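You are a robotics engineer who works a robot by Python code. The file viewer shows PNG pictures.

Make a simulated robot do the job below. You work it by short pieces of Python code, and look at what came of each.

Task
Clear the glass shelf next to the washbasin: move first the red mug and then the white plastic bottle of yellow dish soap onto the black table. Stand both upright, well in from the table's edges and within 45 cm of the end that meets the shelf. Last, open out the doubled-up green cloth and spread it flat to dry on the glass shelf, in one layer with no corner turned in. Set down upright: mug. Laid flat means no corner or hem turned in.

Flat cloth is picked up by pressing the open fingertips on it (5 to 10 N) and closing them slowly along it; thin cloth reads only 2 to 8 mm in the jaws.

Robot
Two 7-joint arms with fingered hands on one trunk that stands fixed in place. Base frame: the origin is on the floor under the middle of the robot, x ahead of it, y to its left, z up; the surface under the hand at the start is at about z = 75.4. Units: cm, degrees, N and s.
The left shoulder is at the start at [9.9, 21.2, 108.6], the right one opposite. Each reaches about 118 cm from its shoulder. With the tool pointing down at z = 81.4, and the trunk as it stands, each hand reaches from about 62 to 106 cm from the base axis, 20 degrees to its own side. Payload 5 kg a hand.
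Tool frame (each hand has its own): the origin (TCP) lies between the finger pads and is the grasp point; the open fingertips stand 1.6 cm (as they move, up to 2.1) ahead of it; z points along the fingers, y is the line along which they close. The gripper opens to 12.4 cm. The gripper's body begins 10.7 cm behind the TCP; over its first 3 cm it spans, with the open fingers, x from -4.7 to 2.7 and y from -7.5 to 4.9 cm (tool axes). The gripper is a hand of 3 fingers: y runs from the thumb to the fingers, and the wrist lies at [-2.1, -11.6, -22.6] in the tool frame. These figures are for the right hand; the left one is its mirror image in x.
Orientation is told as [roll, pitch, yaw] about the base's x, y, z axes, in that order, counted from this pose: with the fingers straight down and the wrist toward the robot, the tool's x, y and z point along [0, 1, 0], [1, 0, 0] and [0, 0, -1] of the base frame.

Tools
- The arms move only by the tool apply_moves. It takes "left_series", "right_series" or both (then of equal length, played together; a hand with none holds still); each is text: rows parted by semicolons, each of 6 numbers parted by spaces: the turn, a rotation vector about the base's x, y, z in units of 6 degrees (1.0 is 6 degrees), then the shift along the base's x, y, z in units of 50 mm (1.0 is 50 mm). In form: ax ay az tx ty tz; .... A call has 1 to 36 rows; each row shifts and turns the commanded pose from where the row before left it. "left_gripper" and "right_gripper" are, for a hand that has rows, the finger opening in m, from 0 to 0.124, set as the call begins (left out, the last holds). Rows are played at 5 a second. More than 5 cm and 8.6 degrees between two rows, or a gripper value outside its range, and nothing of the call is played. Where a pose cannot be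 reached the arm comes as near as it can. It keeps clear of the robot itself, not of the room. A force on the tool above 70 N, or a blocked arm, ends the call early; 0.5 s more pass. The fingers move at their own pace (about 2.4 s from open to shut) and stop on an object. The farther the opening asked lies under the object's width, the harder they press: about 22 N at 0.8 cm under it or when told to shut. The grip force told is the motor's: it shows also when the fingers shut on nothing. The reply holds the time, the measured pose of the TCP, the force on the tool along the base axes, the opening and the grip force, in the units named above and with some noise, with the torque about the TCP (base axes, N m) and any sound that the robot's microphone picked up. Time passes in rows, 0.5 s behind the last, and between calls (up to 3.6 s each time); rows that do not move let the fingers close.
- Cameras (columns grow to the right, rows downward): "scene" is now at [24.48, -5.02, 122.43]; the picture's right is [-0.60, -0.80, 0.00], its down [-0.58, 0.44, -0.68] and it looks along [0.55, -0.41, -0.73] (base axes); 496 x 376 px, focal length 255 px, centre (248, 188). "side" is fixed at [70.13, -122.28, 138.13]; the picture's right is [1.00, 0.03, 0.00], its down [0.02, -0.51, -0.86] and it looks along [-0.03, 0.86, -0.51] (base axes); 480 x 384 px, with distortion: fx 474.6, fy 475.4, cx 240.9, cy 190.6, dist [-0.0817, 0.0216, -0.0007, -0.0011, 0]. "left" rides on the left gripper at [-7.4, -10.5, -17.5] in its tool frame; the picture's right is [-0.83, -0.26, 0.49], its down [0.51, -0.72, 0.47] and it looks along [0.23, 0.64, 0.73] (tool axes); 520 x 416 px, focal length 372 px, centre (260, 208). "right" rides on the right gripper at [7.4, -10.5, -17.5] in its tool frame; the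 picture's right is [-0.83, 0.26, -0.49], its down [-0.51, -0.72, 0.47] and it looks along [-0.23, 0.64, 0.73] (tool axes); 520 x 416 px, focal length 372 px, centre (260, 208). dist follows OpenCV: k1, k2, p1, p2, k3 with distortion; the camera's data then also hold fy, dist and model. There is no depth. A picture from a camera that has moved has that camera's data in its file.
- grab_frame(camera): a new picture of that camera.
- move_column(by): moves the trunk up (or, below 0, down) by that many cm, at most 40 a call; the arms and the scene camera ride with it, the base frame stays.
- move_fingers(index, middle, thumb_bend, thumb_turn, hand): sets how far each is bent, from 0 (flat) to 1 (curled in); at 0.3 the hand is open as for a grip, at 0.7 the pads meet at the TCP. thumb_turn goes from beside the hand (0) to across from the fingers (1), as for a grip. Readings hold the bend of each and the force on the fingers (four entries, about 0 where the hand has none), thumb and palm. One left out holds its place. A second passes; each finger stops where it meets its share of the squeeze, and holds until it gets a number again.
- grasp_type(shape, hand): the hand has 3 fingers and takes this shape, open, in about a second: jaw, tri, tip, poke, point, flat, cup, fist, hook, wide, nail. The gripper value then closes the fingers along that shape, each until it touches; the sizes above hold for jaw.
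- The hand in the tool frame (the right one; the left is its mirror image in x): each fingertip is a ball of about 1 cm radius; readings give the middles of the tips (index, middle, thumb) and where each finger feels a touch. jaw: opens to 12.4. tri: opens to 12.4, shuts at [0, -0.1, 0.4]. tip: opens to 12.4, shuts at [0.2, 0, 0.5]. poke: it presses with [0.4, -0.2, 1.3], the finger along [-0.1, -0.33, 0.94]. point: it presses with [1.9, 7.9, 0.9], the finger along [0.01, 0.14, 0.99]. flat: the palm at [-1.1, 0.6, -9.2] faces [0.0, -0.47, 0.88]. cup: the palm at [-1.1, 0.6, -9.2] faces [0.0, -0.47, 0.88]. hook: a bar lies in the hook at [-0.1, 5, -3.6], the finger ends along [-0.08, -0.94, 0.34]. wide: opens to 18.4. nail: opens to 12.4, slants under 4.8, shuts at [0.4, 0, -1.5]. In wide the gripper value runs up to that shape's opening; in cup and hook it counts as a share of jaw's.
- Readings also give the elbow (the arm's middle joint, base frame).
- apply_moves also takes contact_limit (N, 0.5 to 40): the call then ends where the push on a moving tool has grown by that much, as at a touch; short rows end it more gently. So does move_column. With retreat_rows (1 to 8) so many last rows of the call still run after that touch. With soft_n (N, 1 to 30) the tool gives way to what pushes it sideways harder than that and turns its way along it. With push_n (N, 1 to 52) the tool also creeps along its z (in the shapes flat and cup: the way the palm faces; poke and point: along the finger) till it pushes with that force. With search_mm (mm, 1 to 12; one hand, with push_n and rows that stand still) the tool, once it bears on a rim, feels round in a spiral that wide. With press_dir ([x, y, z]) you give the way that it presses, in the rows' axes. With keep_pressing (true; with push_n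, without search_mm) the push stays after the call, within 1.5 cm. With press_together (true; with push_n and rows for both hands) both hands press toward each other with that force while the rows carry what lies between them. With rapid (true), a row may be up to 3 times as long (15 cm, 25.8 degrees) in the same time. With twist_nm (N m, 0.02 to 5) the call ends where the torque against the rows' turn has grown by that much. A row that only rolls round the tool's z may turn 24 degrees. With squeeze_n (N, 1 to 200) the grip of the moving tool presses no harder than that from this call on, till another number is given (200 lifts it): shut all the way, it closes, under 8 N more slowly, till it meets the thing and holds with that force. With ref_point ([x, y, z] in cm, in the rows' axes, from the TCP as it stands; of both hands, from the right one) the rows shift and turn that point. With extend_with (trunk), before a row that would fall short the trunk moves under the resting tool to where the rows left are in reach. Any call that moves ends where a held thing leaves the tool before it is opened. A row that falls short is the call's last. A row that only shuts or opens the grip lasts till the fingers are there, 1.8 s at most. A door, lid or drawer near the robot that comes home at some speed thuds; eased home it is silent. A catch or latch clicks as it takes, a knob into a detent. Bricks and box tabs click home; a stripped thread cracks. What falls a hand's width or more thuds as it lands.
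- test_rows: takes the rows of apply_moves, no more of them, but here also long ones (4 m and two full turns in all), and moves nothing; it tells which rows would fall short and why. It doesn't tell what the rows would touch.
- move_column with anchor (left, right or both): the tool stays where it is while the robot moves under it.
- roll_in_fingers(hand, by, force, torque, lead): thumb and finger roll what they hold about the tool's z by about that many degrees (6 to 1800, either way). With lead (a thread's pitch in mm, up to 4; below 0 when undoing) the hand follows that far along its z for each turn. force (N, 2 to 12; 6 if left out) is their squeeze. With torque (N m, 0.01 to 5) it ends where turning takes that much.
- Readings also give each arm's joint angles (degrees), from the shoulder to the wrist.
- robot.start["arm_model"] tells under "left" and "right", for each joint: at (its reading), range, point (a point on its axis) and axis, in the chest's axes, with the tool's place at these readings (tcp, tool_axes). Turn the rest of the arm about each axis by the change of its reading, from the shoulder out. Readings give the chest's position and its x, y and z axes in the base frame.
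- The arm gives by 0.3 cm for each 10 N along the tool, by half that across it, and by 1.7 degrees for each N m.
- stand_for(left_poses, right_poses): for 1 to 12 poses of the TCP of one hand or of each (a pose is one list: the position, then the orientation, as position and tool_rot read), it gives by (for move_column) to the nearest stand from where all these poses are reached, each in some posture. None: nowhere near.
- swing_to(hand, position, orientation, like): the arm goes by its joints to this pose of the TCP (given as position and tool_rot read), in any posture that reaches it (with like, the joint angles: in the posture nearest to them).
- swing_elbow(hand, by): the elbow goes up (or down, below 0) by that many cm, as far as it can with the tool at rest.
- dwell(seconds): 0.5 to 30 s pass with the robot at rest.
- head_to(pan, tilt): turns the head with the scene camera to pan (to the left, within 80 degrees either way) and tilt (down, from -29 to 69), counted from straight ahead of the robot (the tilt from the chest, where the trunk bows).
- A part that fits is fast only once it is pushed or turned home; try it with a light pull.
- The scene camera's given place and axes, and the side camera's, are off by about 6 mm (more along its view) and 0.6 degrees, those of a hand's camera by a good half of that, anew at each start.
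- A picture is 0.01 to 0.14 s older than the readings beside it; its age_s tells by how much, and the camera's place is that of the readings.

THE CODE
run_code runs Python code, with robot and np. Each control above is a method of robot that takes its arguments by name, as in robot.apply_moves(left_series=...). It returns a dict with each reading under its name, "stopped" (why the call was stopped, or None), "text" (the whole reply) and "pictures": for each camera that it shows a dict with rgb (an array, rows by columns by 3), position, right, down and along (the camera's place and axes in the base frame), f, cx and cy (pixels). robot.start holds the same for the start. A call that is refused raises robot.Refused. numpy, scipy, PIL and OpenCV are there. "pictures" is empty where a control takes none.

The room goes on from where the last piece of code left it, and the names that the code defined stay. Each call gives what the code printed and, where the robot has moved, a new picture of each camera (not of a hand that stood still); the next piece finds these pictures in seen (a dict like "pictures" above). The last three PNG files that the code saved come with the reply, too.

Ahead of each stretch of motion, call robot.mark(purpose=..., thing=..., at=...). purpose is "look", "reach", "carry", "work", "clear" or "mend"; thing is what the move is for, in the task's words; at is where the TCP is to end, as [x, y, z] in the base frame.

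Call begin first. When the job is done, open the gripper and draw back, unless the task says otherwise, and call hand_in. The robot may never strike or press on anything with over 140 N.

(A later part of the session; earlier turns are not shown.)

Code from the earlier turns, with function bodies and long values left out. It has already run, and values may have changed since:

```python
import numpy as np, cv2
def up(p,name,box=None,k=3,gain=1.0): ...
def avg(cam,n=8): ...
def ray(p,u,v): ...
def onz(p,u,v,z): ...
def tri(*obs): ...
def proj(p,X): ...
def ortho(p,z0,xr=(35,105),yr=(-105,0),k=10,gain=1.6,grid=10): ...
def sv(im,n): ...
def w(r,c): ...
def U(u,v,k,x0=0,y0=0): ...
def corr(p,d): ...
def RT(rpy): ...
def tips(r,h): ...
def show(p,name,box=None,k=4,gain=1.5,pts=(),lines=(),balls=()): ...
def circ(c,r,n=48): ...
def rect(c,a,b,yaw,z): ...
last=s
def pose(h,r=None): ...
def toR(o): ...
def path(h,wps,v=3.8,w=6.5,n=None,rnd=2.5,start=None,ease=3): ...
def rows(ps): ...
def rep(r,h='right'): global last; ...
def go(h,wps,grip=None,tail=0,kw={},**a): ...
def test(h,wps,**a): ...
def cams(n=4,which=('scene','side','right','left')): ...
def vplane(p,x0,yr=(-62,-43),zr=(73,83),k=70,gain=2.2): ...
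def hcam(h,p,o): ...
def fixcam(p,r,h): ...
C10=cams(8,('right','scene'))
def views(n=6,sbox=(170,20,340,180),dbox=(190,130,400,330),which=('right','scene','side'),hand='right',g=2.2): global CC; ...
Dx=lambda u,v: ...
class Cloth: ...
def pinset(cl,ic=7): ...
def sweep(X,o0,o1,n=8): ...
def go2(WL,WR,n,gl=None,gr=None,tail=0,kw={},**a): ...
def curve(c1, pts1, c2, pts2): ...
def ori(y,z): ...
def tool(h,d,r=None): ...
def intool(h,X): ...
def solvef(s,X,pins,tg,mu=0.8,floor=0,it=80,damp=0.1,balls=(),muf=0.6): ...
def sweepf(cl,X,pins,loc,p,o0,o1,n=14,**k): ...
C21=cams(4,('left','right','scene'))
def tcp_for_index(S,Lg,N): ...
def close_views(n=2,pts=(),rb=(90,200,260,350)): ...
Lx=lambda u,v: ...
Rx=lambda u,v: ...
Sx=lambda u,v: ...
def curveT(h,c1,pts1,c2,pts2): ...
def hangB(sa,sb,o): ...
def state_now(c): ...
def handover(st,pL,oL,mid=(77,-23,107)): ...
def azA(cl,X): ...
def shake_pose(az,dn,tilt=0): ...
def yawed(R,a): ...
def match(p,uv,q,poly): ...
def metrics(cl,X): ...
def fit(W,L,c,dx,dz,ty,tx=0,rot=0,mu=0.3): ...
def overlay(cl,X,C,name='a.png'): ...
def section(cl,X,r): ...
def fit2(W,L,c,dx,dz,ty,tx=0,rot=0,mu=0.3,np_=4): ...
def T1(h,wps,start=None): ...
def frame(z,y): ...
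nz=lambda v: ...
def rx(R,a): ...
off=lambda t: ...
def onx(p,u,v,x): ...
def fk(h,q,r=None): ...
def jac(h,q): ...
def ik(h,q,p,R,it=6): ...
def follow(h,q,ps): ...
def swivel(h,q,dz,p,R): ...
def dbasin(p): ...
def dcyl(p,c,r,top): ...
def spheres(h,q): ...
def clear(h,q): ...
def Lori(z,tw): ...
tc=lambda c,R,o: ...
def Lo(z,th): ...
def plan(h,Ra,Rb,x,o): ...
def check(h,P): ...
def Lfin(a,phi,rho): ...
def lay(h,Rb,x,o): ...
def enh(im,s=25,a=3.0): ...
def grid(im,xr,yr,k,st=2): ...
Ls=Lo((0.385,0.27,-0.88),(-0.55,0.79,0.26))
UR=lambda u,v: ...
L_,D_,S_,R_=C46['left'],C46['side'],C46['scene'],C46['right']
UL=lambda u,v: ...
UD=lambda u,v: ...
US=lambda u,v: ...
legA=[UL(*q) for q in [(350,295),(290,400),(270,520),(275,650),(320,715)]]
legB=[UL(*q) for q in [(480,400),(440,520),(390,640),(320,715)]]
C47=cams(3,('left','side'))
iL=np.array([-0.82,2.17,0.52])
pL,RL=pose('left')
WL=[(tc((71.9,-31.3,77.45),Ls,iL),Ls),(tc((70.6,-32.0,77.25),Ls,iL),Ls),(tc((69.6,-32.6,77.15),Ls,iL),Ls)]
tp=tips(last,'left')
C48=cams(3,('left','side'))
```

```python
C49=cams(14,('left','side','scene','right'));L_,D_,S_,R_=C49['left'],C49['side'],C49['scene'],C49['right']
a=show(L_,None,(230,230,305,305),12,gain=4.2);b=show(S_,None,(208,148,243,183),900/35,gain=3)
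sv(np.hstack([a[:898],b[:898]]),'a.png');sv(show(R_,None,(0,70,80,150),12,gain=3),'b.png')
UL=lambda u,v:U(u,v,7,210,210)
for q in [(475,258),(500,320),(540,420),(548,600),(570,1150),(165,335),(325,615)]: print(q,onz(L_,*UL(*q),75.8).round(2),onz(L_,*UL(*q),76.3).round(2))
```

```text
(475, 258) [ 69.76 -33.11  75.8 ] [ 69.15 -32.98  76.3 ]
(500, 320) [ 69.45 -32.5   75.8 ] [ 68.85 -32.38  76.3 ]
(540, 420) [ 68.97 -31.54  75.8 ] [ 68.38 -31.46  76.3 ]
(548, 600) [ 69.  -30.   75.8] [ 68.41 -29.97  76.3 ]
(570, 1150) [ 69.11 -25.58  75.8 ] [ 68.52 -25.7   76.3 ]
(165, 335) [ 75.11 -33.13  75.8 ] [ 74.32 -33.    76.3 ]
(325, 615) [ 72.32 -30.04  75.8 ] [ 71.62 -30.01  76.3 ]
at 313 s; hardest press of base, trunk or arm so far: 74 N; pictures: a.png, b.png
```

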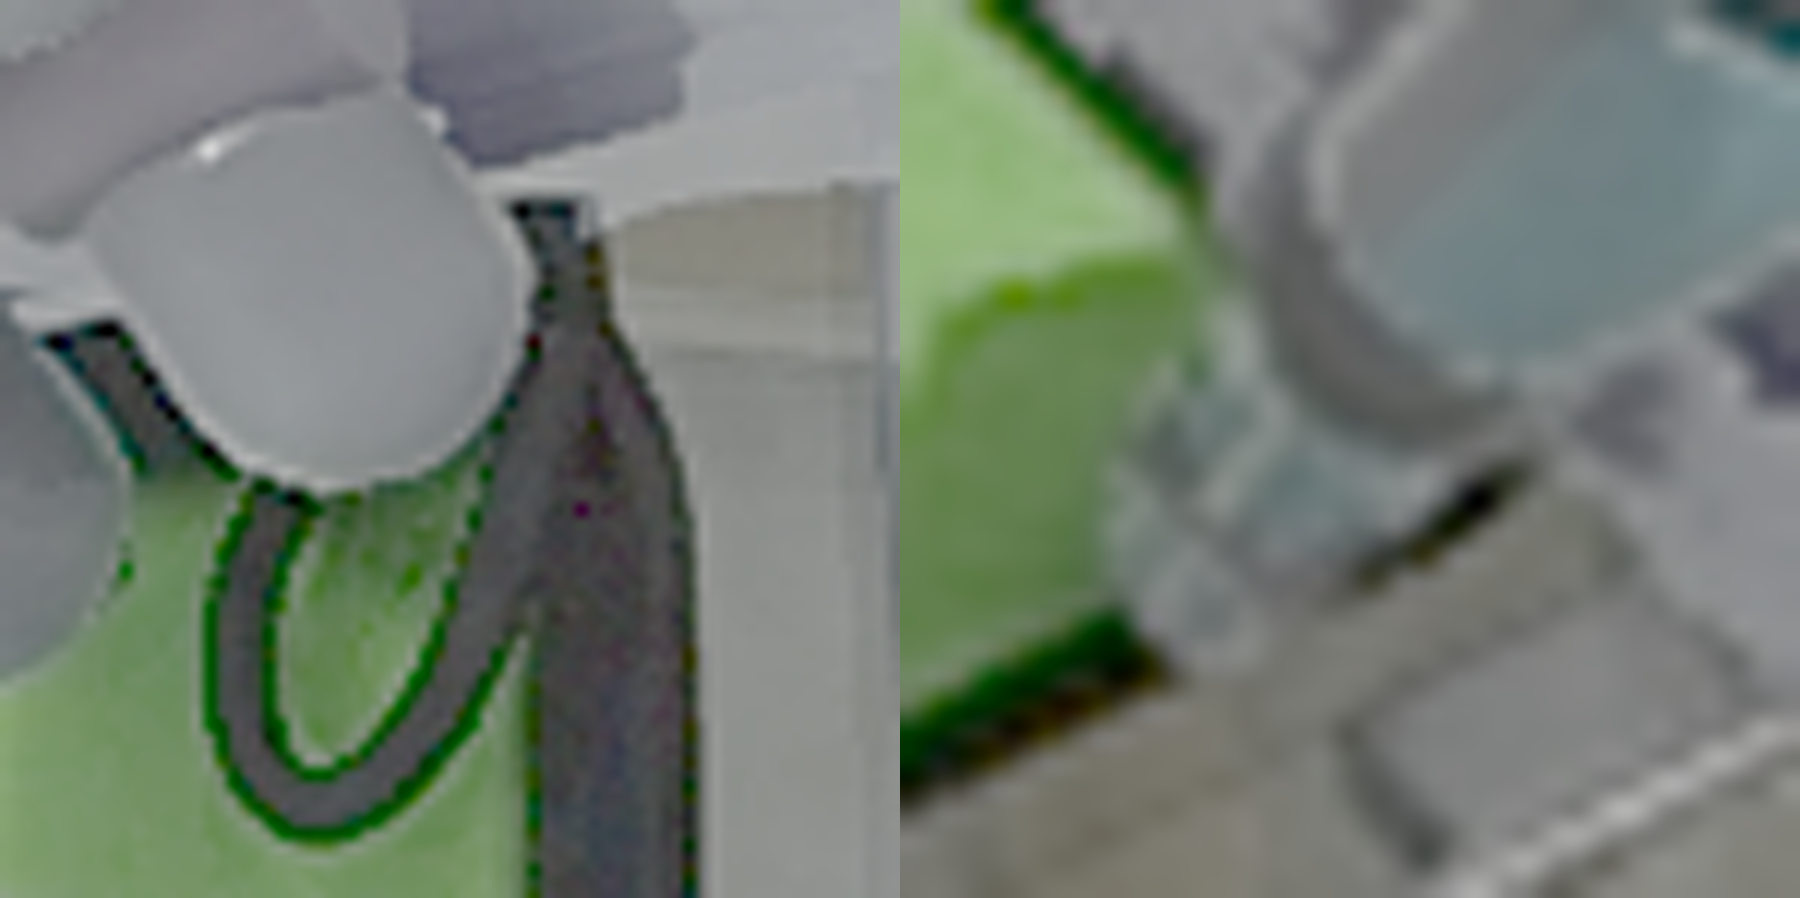

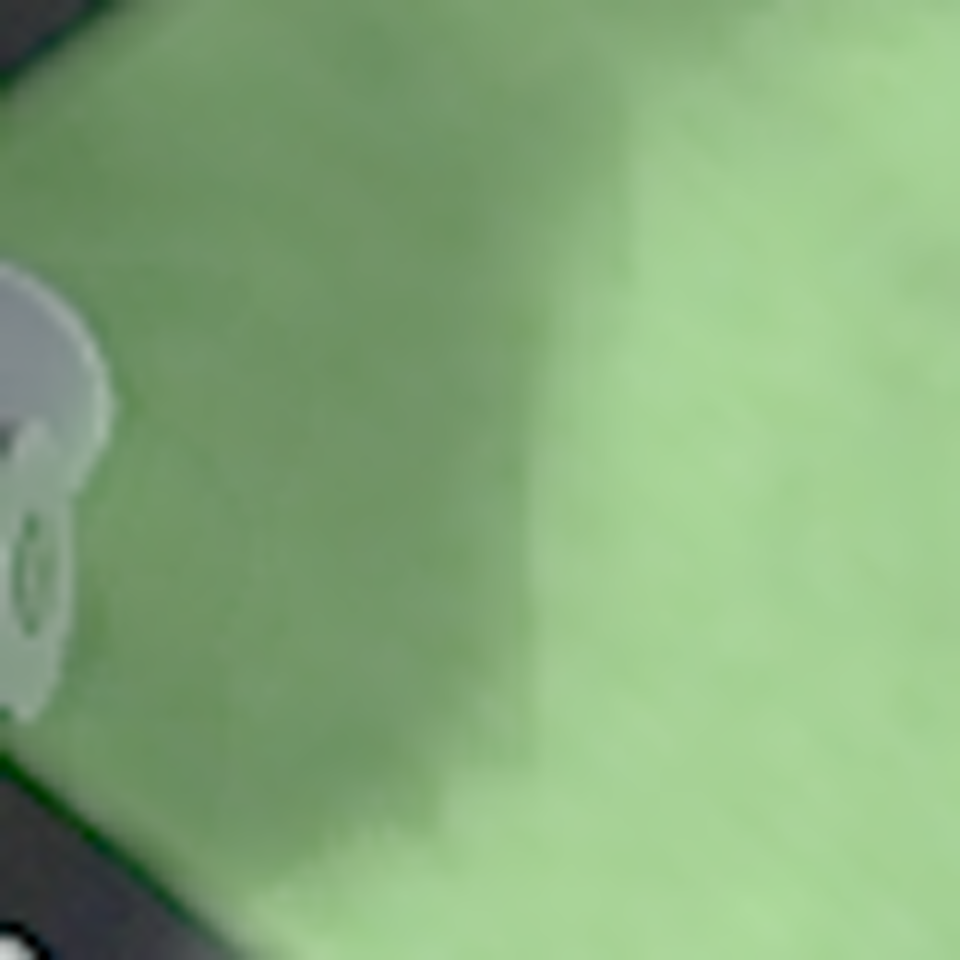

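```python
robot.mark(purpose='work',thing='green cloth',at=[68.9,-30.6,77.7])
r=robot.apply_moves(left_series='; '.join(['0 0 0 0 0 -0.025']*8),contact_limit=4);rep(r,'left');print(tips(last,'left').round(2))
Cp=cams(2,('left',))
pL,RL=pose('left')
robot.mark(purpose='clear',thing='green cloth',at=(pL+[1,0.3,3]).round(1).tolist())
go('left',[(pL+[0,0,1.6],None),(pL+[1.2,0.4,3.2],None)],v=0.8,rnd=0.3,ease=1)
tp=tips(last,'left');print(tp.round(2))
C50=cams(4,('left','side'))
sv(np.hstack([show(Cp['left'],None,(230,210,350,330),8,gain=3.8),show(C50['left'],None,(230,210,350,330),8,gain=3.8)]),'a.png')
sv(show(C50['side'],None,(225,195,295,240),20,gain=2.6,balls=tp),'b.png')
```

```text
t 314.8 stopped stopped in row 8 (left hand): the force on the tool changed by as much as was asked; the commanded pose now lies on the row's line, as far along as the tool got {'position': [69.08, -30.56, 77.81], 'tool_rot': [28.2, 3.4, -61.2], 'force': [-0.6, 0.6, 3.6], 'torque': [-0.07, -0.03, 0.02], 'grip_width': 2.44, 'finger_force': 0.1, 'finger forces': [0.1, 0.0, 0.0, 0.0, 0.0, 0.1], 'joint angles': [121.7, 0.9, -96.4, 96.7, 43.1, -71.6, 33.9], 'elbow': [57.76, 18.4, 104.0]}
[[ 69.68 -32.71  76.81]
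 [ 71.56 -31.68  77.97]
 [ 68.04 -28.46  77.67]]
t 316.4 stopped None {'position': [70.13, -30.03, 80.9], 'tool_rot': [27.4, 3.6, -61.3], 'force': [1.3, -1.0, -0.3], 'torque': [0.01, 0.04, 0.0], 'grip_width': 2.45, 'finger_force': 0.1, 'finger forces': [0.0, 0.0, 0.1, 0.0, 0.0, 0.0], 'joint angles': [123.2, 1.7, -93.9, 96.1, 46.4, -72.1, 31.2], 'elbow': [57.68, 19.07, 105.29]}
[[ 70.75 -32.14  79.89]
 [ 72.61 -31.15  81.03]
 [ 69.09 -27.93  80.76]]
at 316 s; hardest press of base, trunk or arm so far: 74 N; pictures: scene, left, side, a.png, b.png
```

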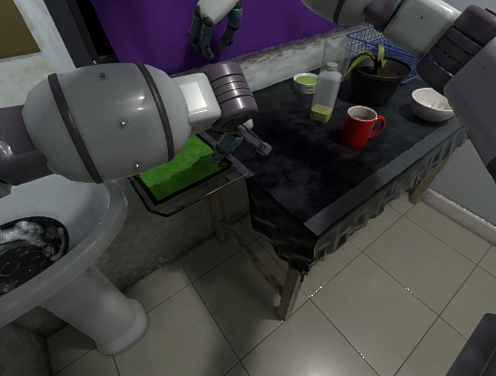

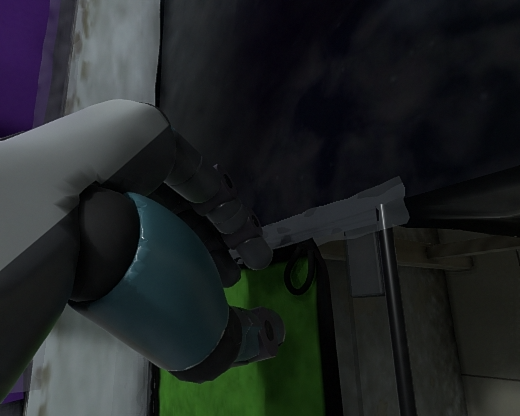

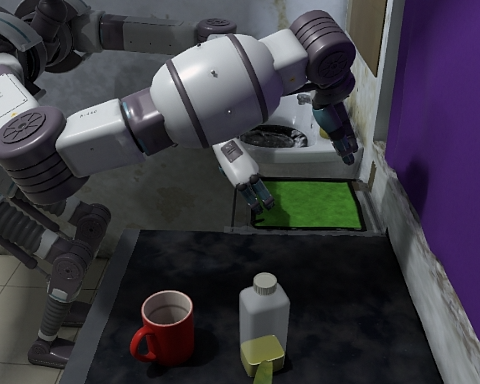

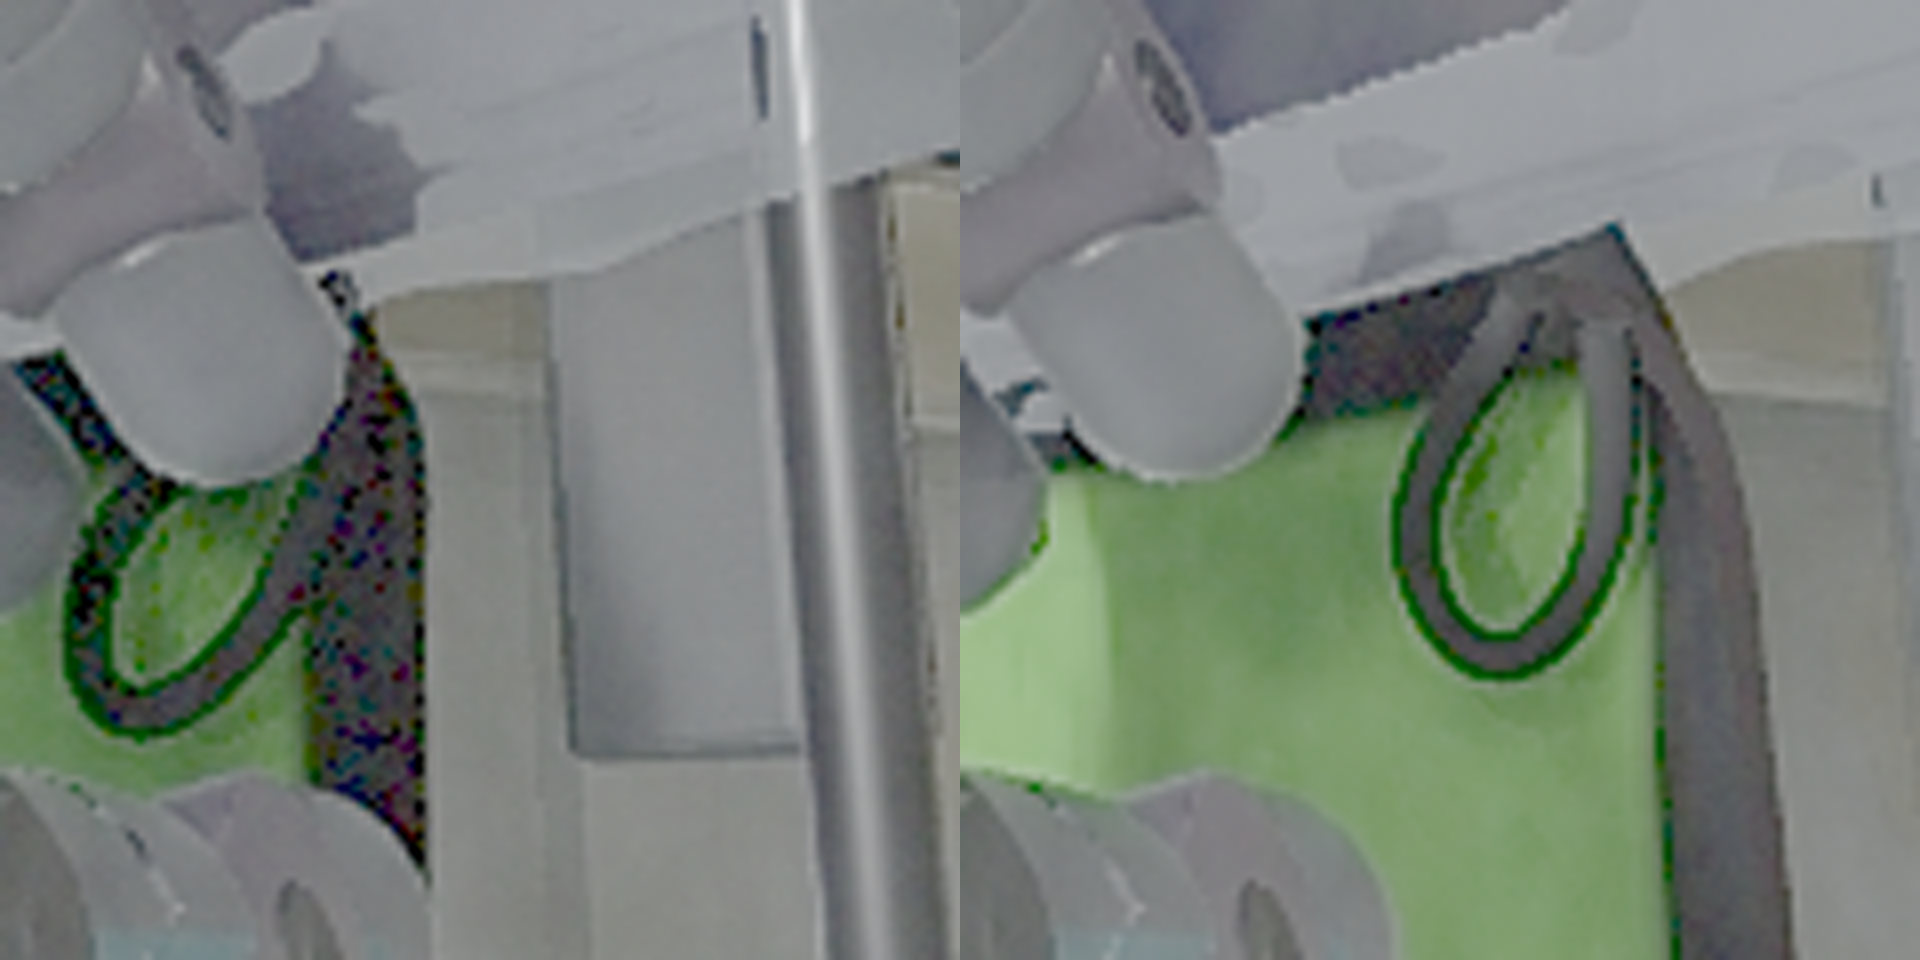

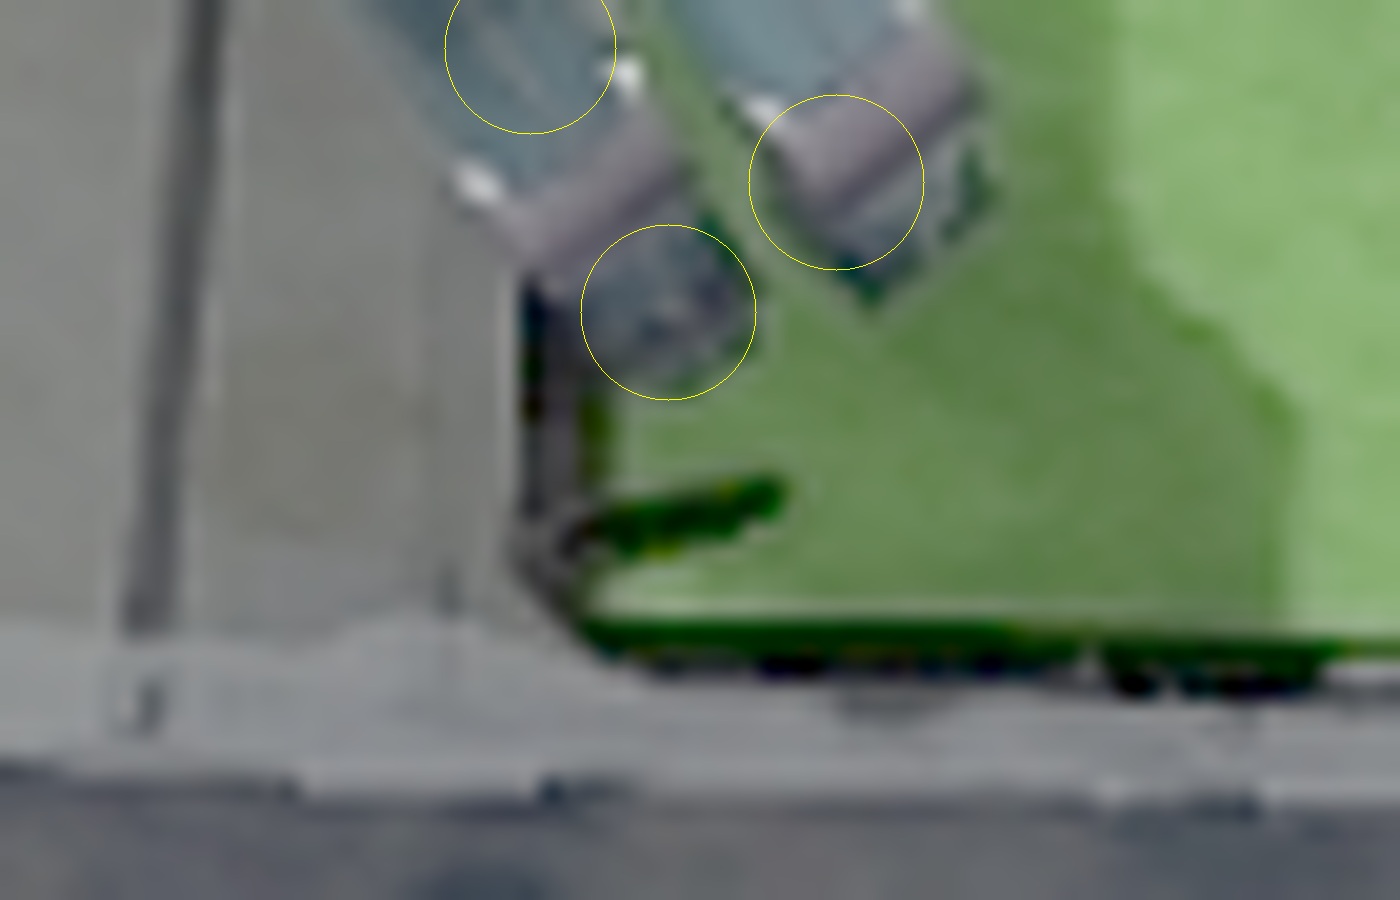

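```python
C51=cams(14,('left','side','scene'));L_,D_,S_=C51['left'],C51['side'],C51['scene']
a=show(L_,None,(265,228,340,303),12,gain=4.0);b=show(D_,None,(245,205,280,240),900/35,gain=2.8)
sv(np.hstack([a[:898],b[:898]]),'a.png');sv(show(S_,None,(208,148,243,183),900/35,gain=3),'b.png')
```

```text
at 316 s; hardest press of base, trunk or arm so far: 74 N; pictures: a.png, b.png
```

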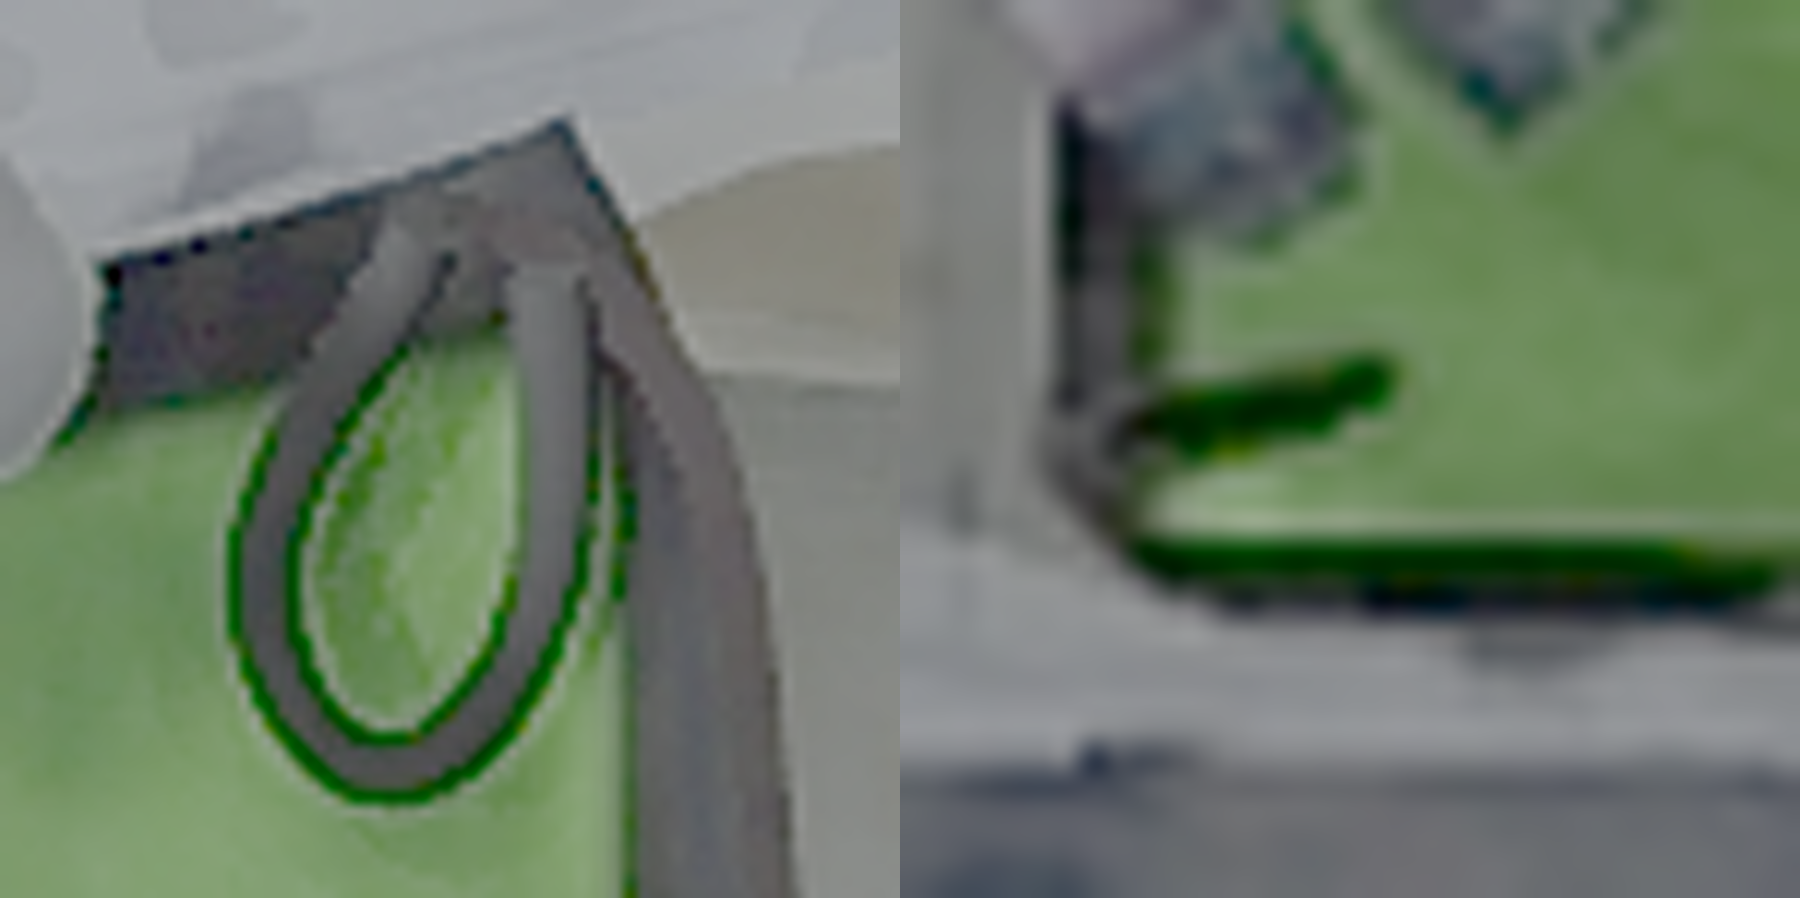

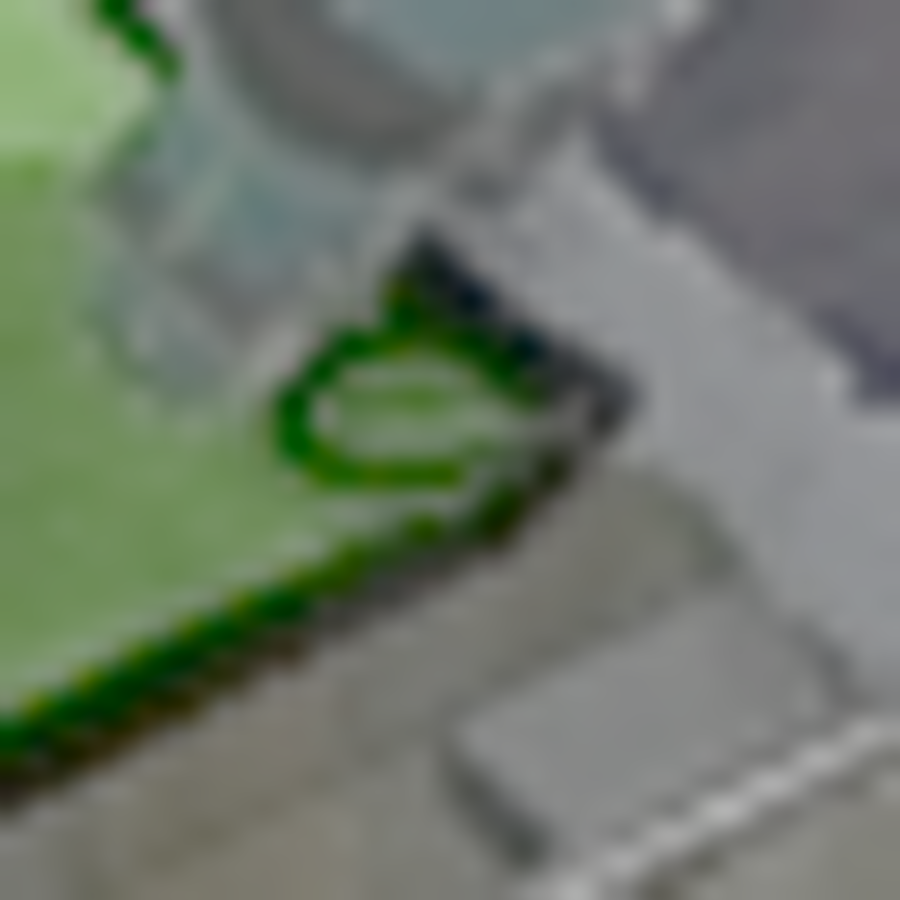

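```python
UL=lambda u,v:U(u,v,12,265,228);UD=lambda u,v:U(u-900,v,900/35,245,205);US=lambda u,v:U(u,v,900/35,208,148)
print('tip',tri((L_,*UL(565,122)),(D_,*UD(1042,458)),(S_,*US(632,398))))
ring=[UL(*q) for q in [(420,225),(350,340),(285,460),(262,580),(295,700),(390,770),(480,720),(545,590),(555,430),(548,275)]]
o=D_['position'];n=nz(np.cross(ray(D_,*UD(1170,430))[1],ray(D_,*UD(1375,380))[1]));print(n)
RG=[]
for uv in ring:
    oo,d=ray(L_,*uv);RG.append(oo+d*((o-oo)@n)/(d@n))
RG=np.array(RG);print(RG.round(2))
sv(np.hstack([show(S_,None,(208,148,243,183),900/35,gain=3,lines=[RG])[:898],show(D_,None,(245,205,280,240),900/35,gain=2.8,lines=[RG])[:898]]),'b.png')
```

```text
tip (array([ 69.1 , -32.8 ,  76.97]), [0.29, 0.08, 0.28])
[ 0.25872508 -0.54090796 -0.80029989]
[[ 70.2  -32.64  77.22]
 [ 70.94 -32.12  77.11]
 [ 71.69 -31.56  76.97]
 [ 72.22 -30.94  76.73]
 [ 72.41 -30.29  76.35]
 [ 72.07 -29.88  75.96]
 [ 71.37 -30.11  75.89]
 [ 70.6  -30.76  76.08]
 [ 70.06 -31.56  76.45]
 [ 69.65 -32.32  76.83]]
at 316 s; hardest press of base, trunk or arm so far: 74 N; pictures: b.png
```

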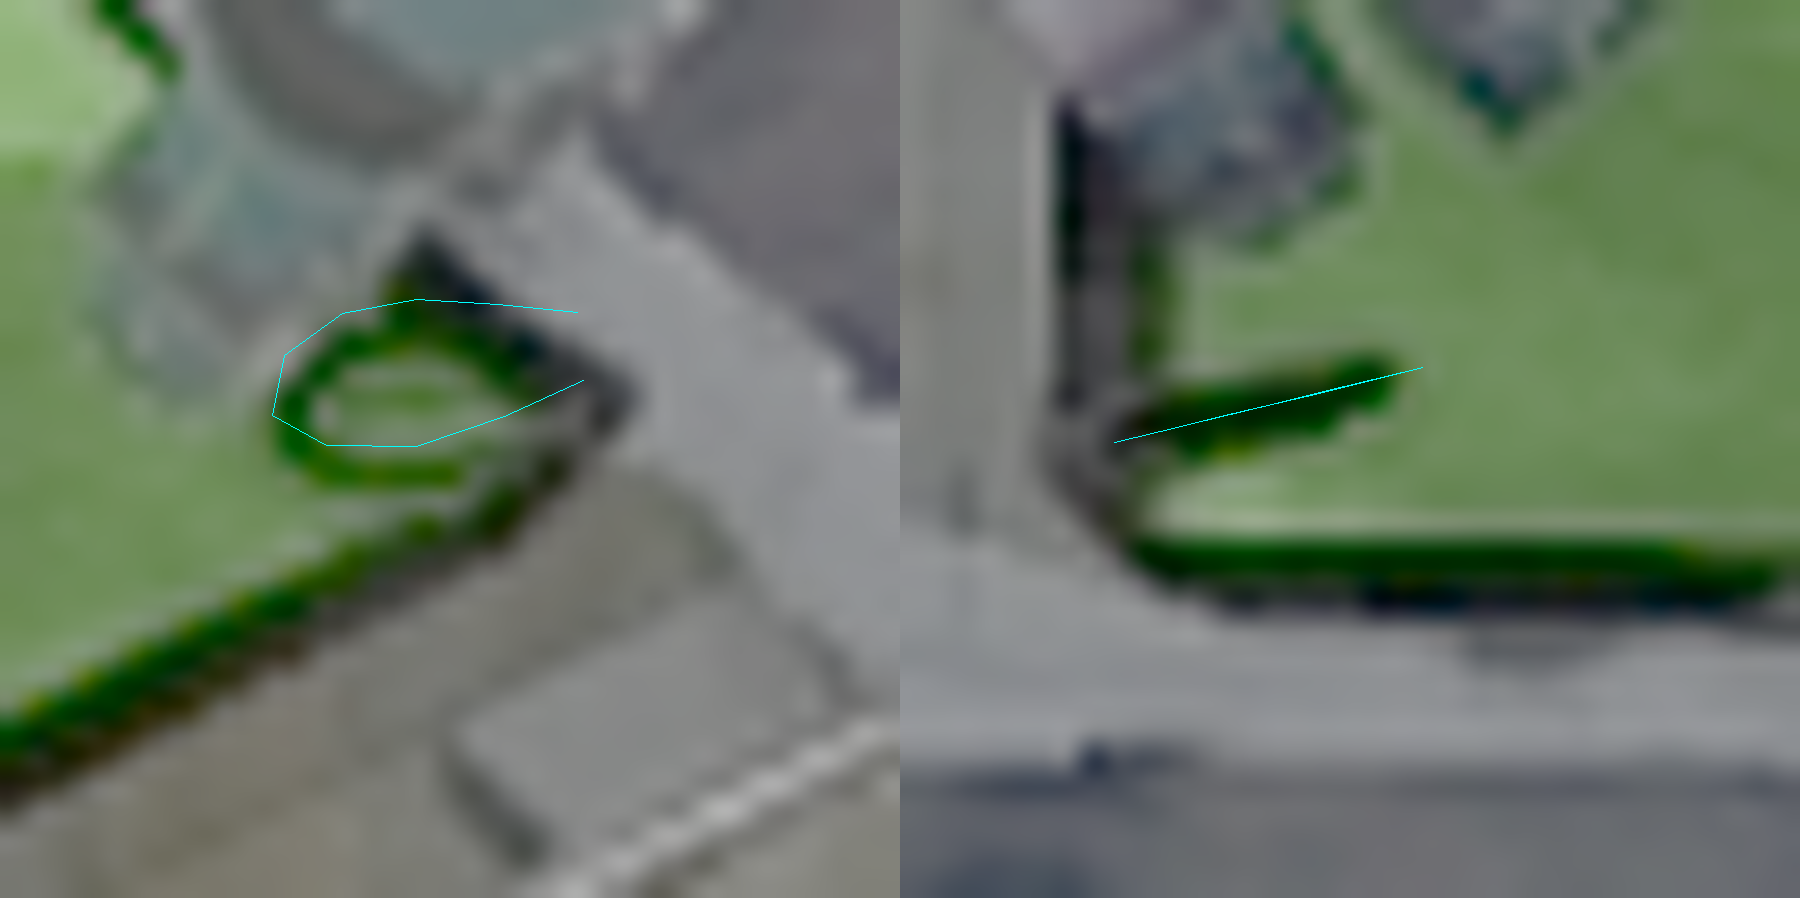

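```python
zb=77.1
def arc(a,c=(69.65,-32.4),r=2.25): return (c[0]+r*np.cos(np.radians(a)),c[1]+r*np.sin(np.radians(a)),zb)
W=[(72.5,-32.6,78.6),(72.6,-32.6,zb)]+[arc(a) for a in (15,40,65,90)]
WL=[(tc(w,Ls,iL),Ls) for w in W]
robot.mark(purpose='work',thing='green cloth',at=WL[-1][0].round(1).tolist())
go('left',WL,v=0.65,rnd=0.2,ease=2)
tp=tips(last,'left');print(tp.round(2))
C52=cams(3,('left','side'))
sv(show(C52['left'],None,(210,190,390,360),7,gain=3.8,balls=tp),'a.png')
sv(show(C52['side'],None,(225,195,295,240),20,gain=2.6,balls=tp),'b.png')
```

```text
t 319.6 stopped None {'position': [69.04, -28.29, 78.11], 'tool_rot': [28.1, 3.3, -61.3], 'force': [-0.1, -0.1, 0.1], 'torque': [-0.03, -0.03, 0.02], 'grip_width': 2.45, 'finger_force': 0.0, 'finger forces': [0.0, 0.1, 0.1, 0.1, 0.0, 0.0], 'joint angles': [122.0, 3.7, -96.3, 99.6, 43.1, -71.7, 33.9], 'elbow': [57.68, 20.79, 104.58]}
[[ 69.67 -30.4   77.1 ]
 [ 71.52 -29.41  78.27]
 [ 68.01 -26.18  77.96]]
at 322 s; hardest press of base, trunk or arm so far: 74 N; pictures: scene, left, side, a.png, b.png
```

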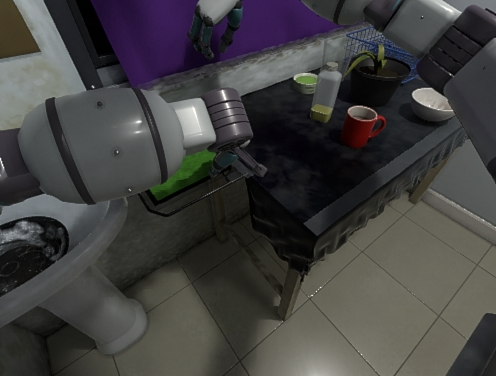

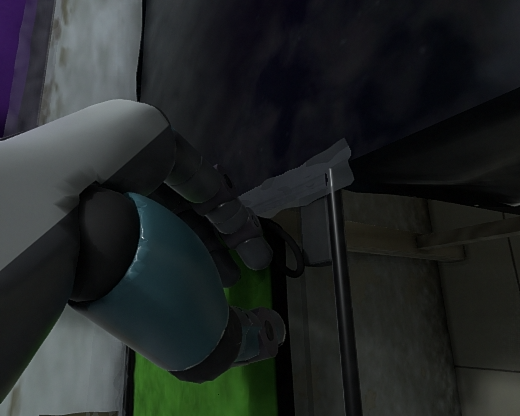

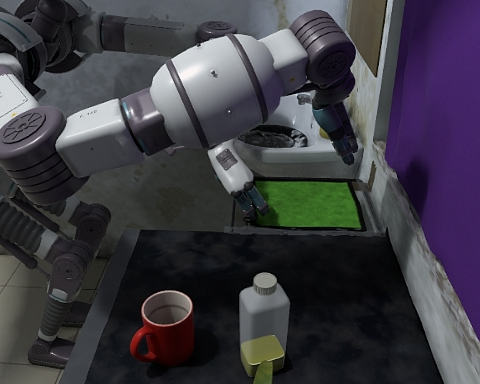

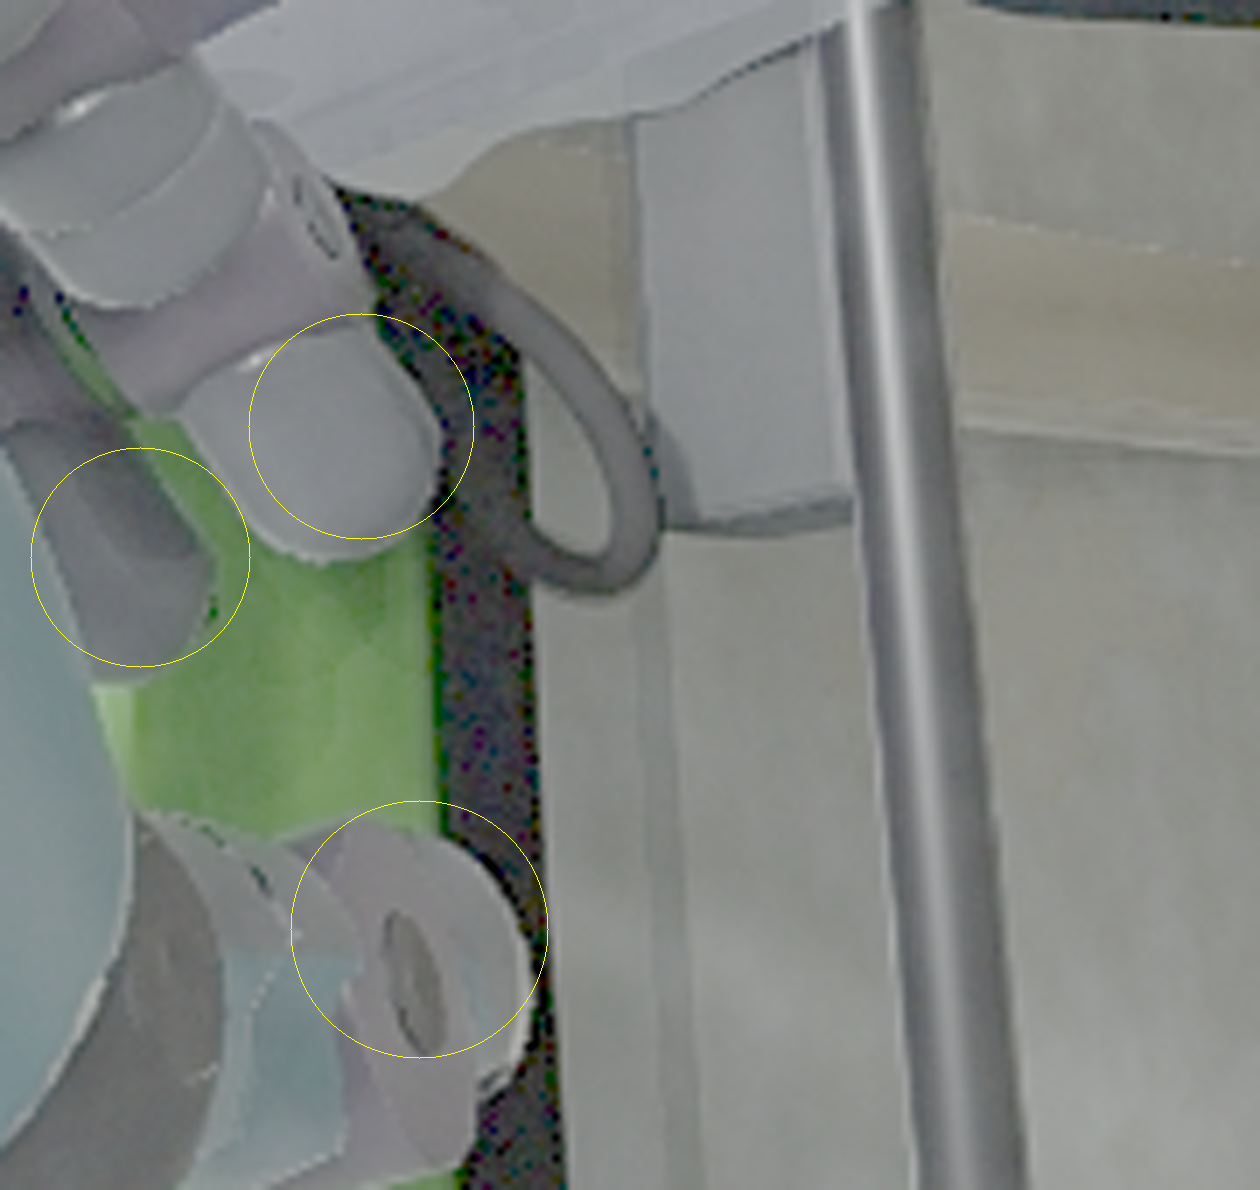

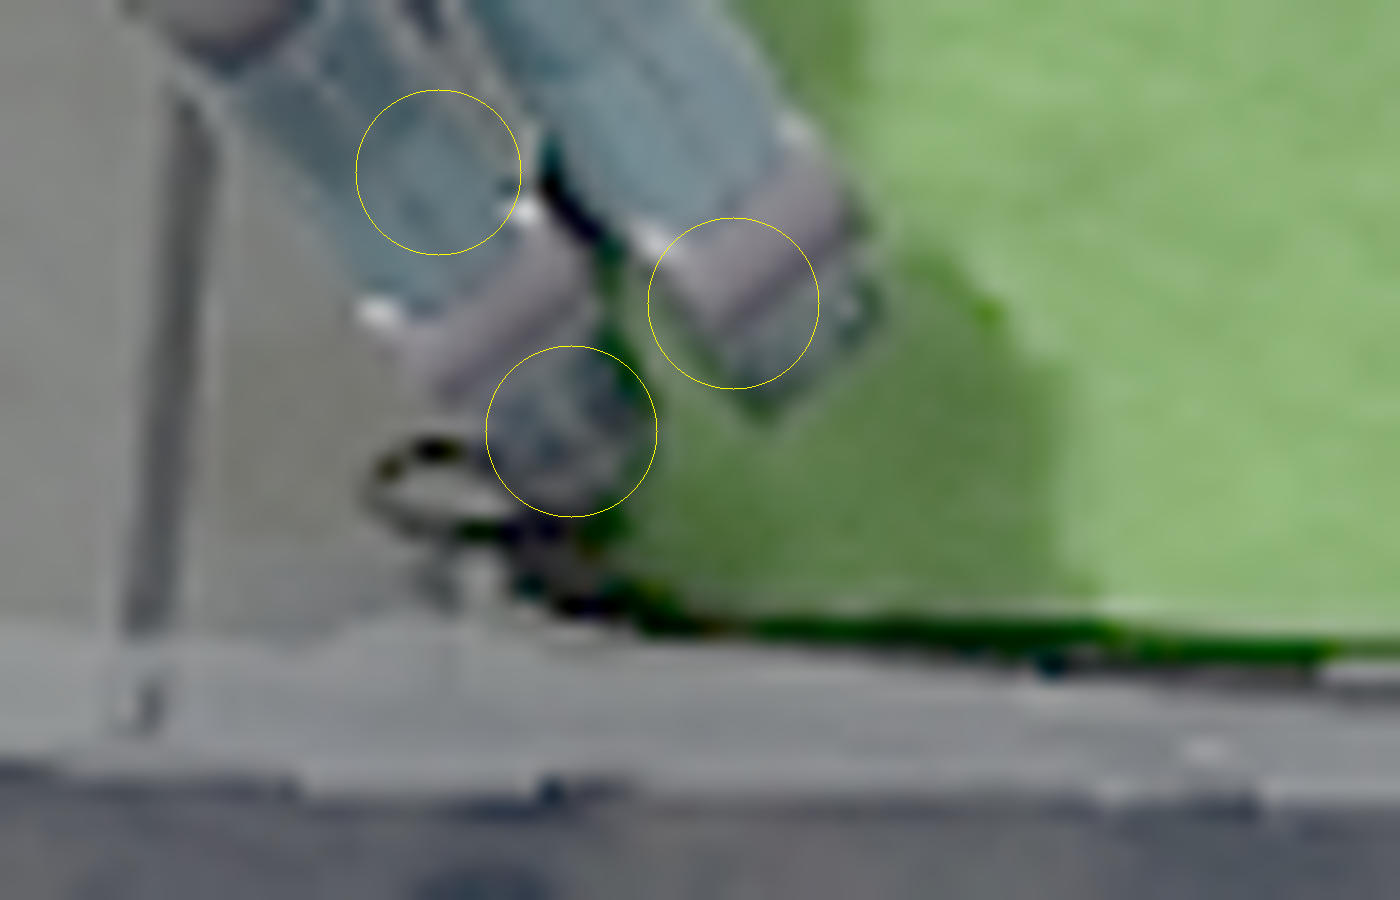

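```python
C53=cams(12,('left','side'));L_,D_=C53['left'],C53['side']
a=show(L_,None,(245,205,320,280),12,gain=4.2);b=show(D_,None,(238,205,273,240),900/35,gain=2.8)
sv(np.hstack([a[:898],b[:898]]),'a.png')
UL=lambda u,v:U(u,v,7,210,190);UD=lambda u,v:U(u,v,20,225,195)
print('root',tri((L_,*UL(390,235)),(D_,*UD(560,540))));print('end',tri((L_,*UL(635,540)),(D_,*UD(375,490))));print('tip',tri((L_,*UL(415,205)),(D_,*UD(520,585))))
```

```text
root (array([ 69.58, -32.15,  76.78]), [0.0, 0.0])
end (array([ 67.5 , -29.3 ,  75.68]), [0.2, 0.2])
tip (array([ 69.25, -32.47,  76.53]), [0.18, 0.18])
at 322 s; hardest press of base, trunk or arm so far: 74 N; pictures: a.png
```

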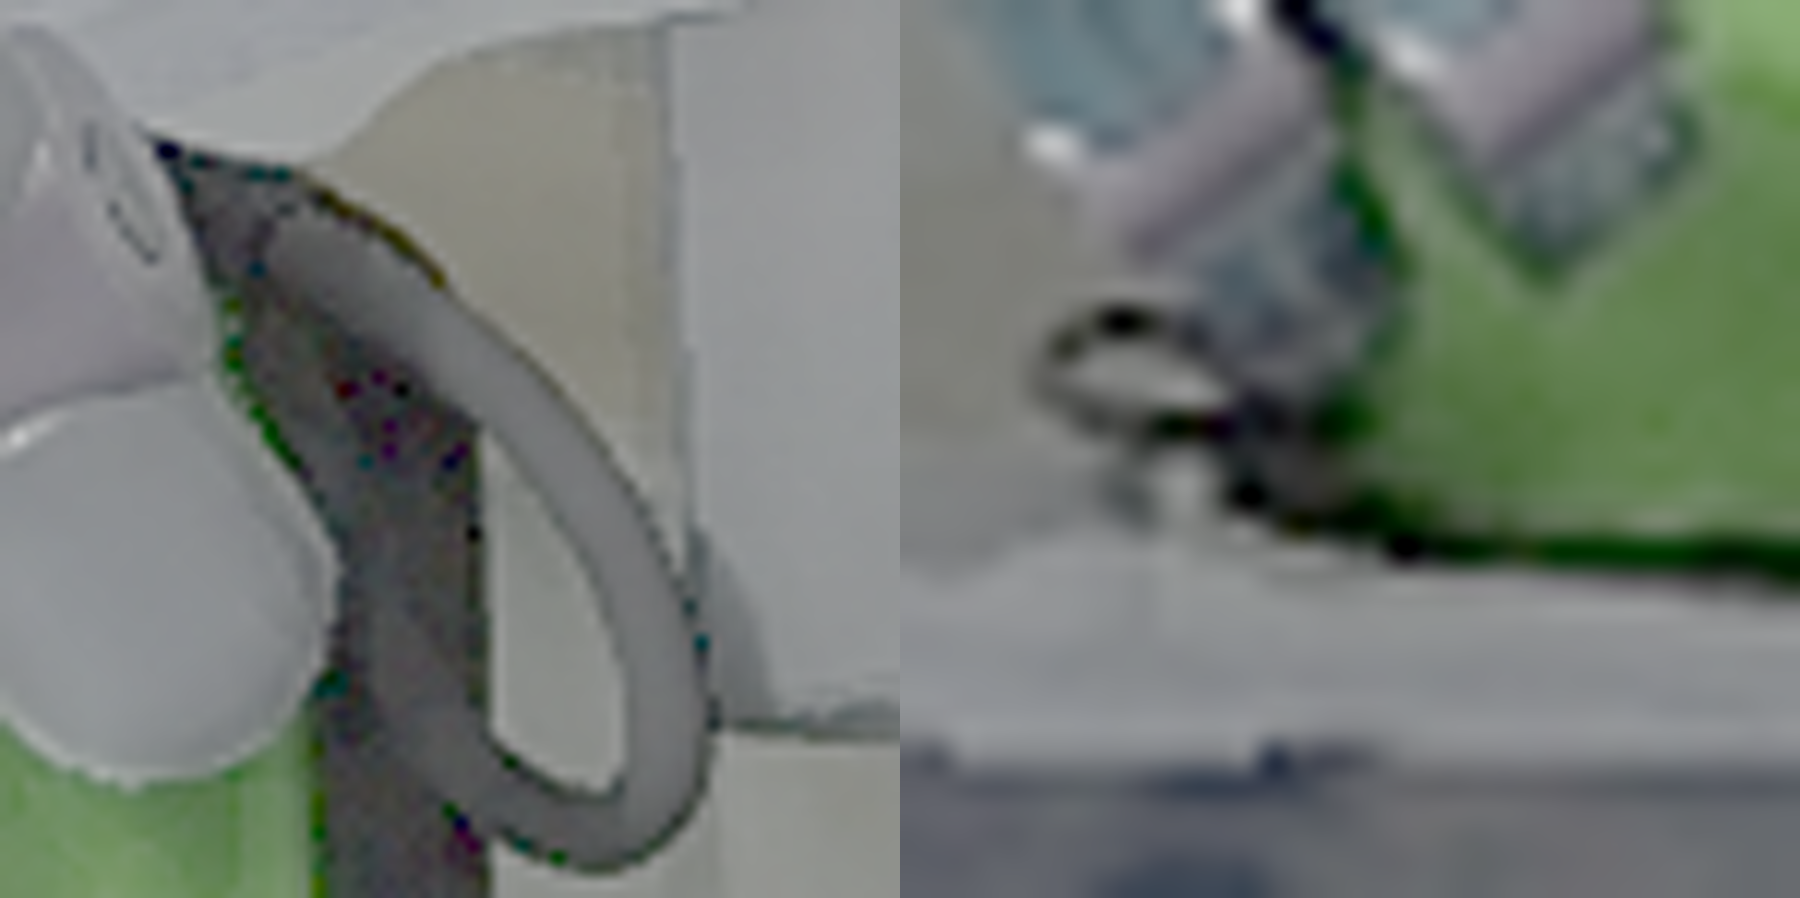

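```python
W=[(69.0,-30.3,77.05),(68.2,-30.55,76.8),(67.5,-31.1,76.7),(67.1,-31.8,76.7)]
WL=[(tc(w,Ls,iL),Ls) for w in W]
robot.mark(purpose='work',thing='green cloth',at=WL[-1][0].round(1).tolist())
go('left',WL,v=0.5,rnd=0.2,ease=2,kw=dict(contact_limit=5))
tp=tips(last,'left');print(tp.round(2))
C54=cams(3,('left','side'))
sv(show(C54['left'],None,(190,170,370,340),7,gain=3.8,balls=tp),'a.png')
sv(show(C54['side'],None,(220,195,290,240),20,gain=2.6,balls=tp),'b.png')
```

```text
t 324.1 stopped None {'position': [66.44, -29.56, 77.6], 'tool_rot': [27.9, 3.7, -61.7], 'force': [0.0, 0.2, 2.3], 'torque': [-0.04, -0.05, 0.01], 'grip_width': 2.43, 'finger_force': 0.1, 'finger forces': [0.1, 0.0, 0.0, 0.0, 0.0, 0.0], 'joint angles': [121.2, 1.8, -96.2, 100.6, 42.5, -73.8, 35.4], 'elbow': [57.9, 19.06, 103.72]}
[[ 67.06 -31.58  76.6 ]
 [ 68.91 -30.7   77.74]
 [ 65.42 -27.45  77.47]]
at 324 s; hardest press of base, trunk or arm so far: 74 N; pictures: scene, left, side, a.png, b.png
```

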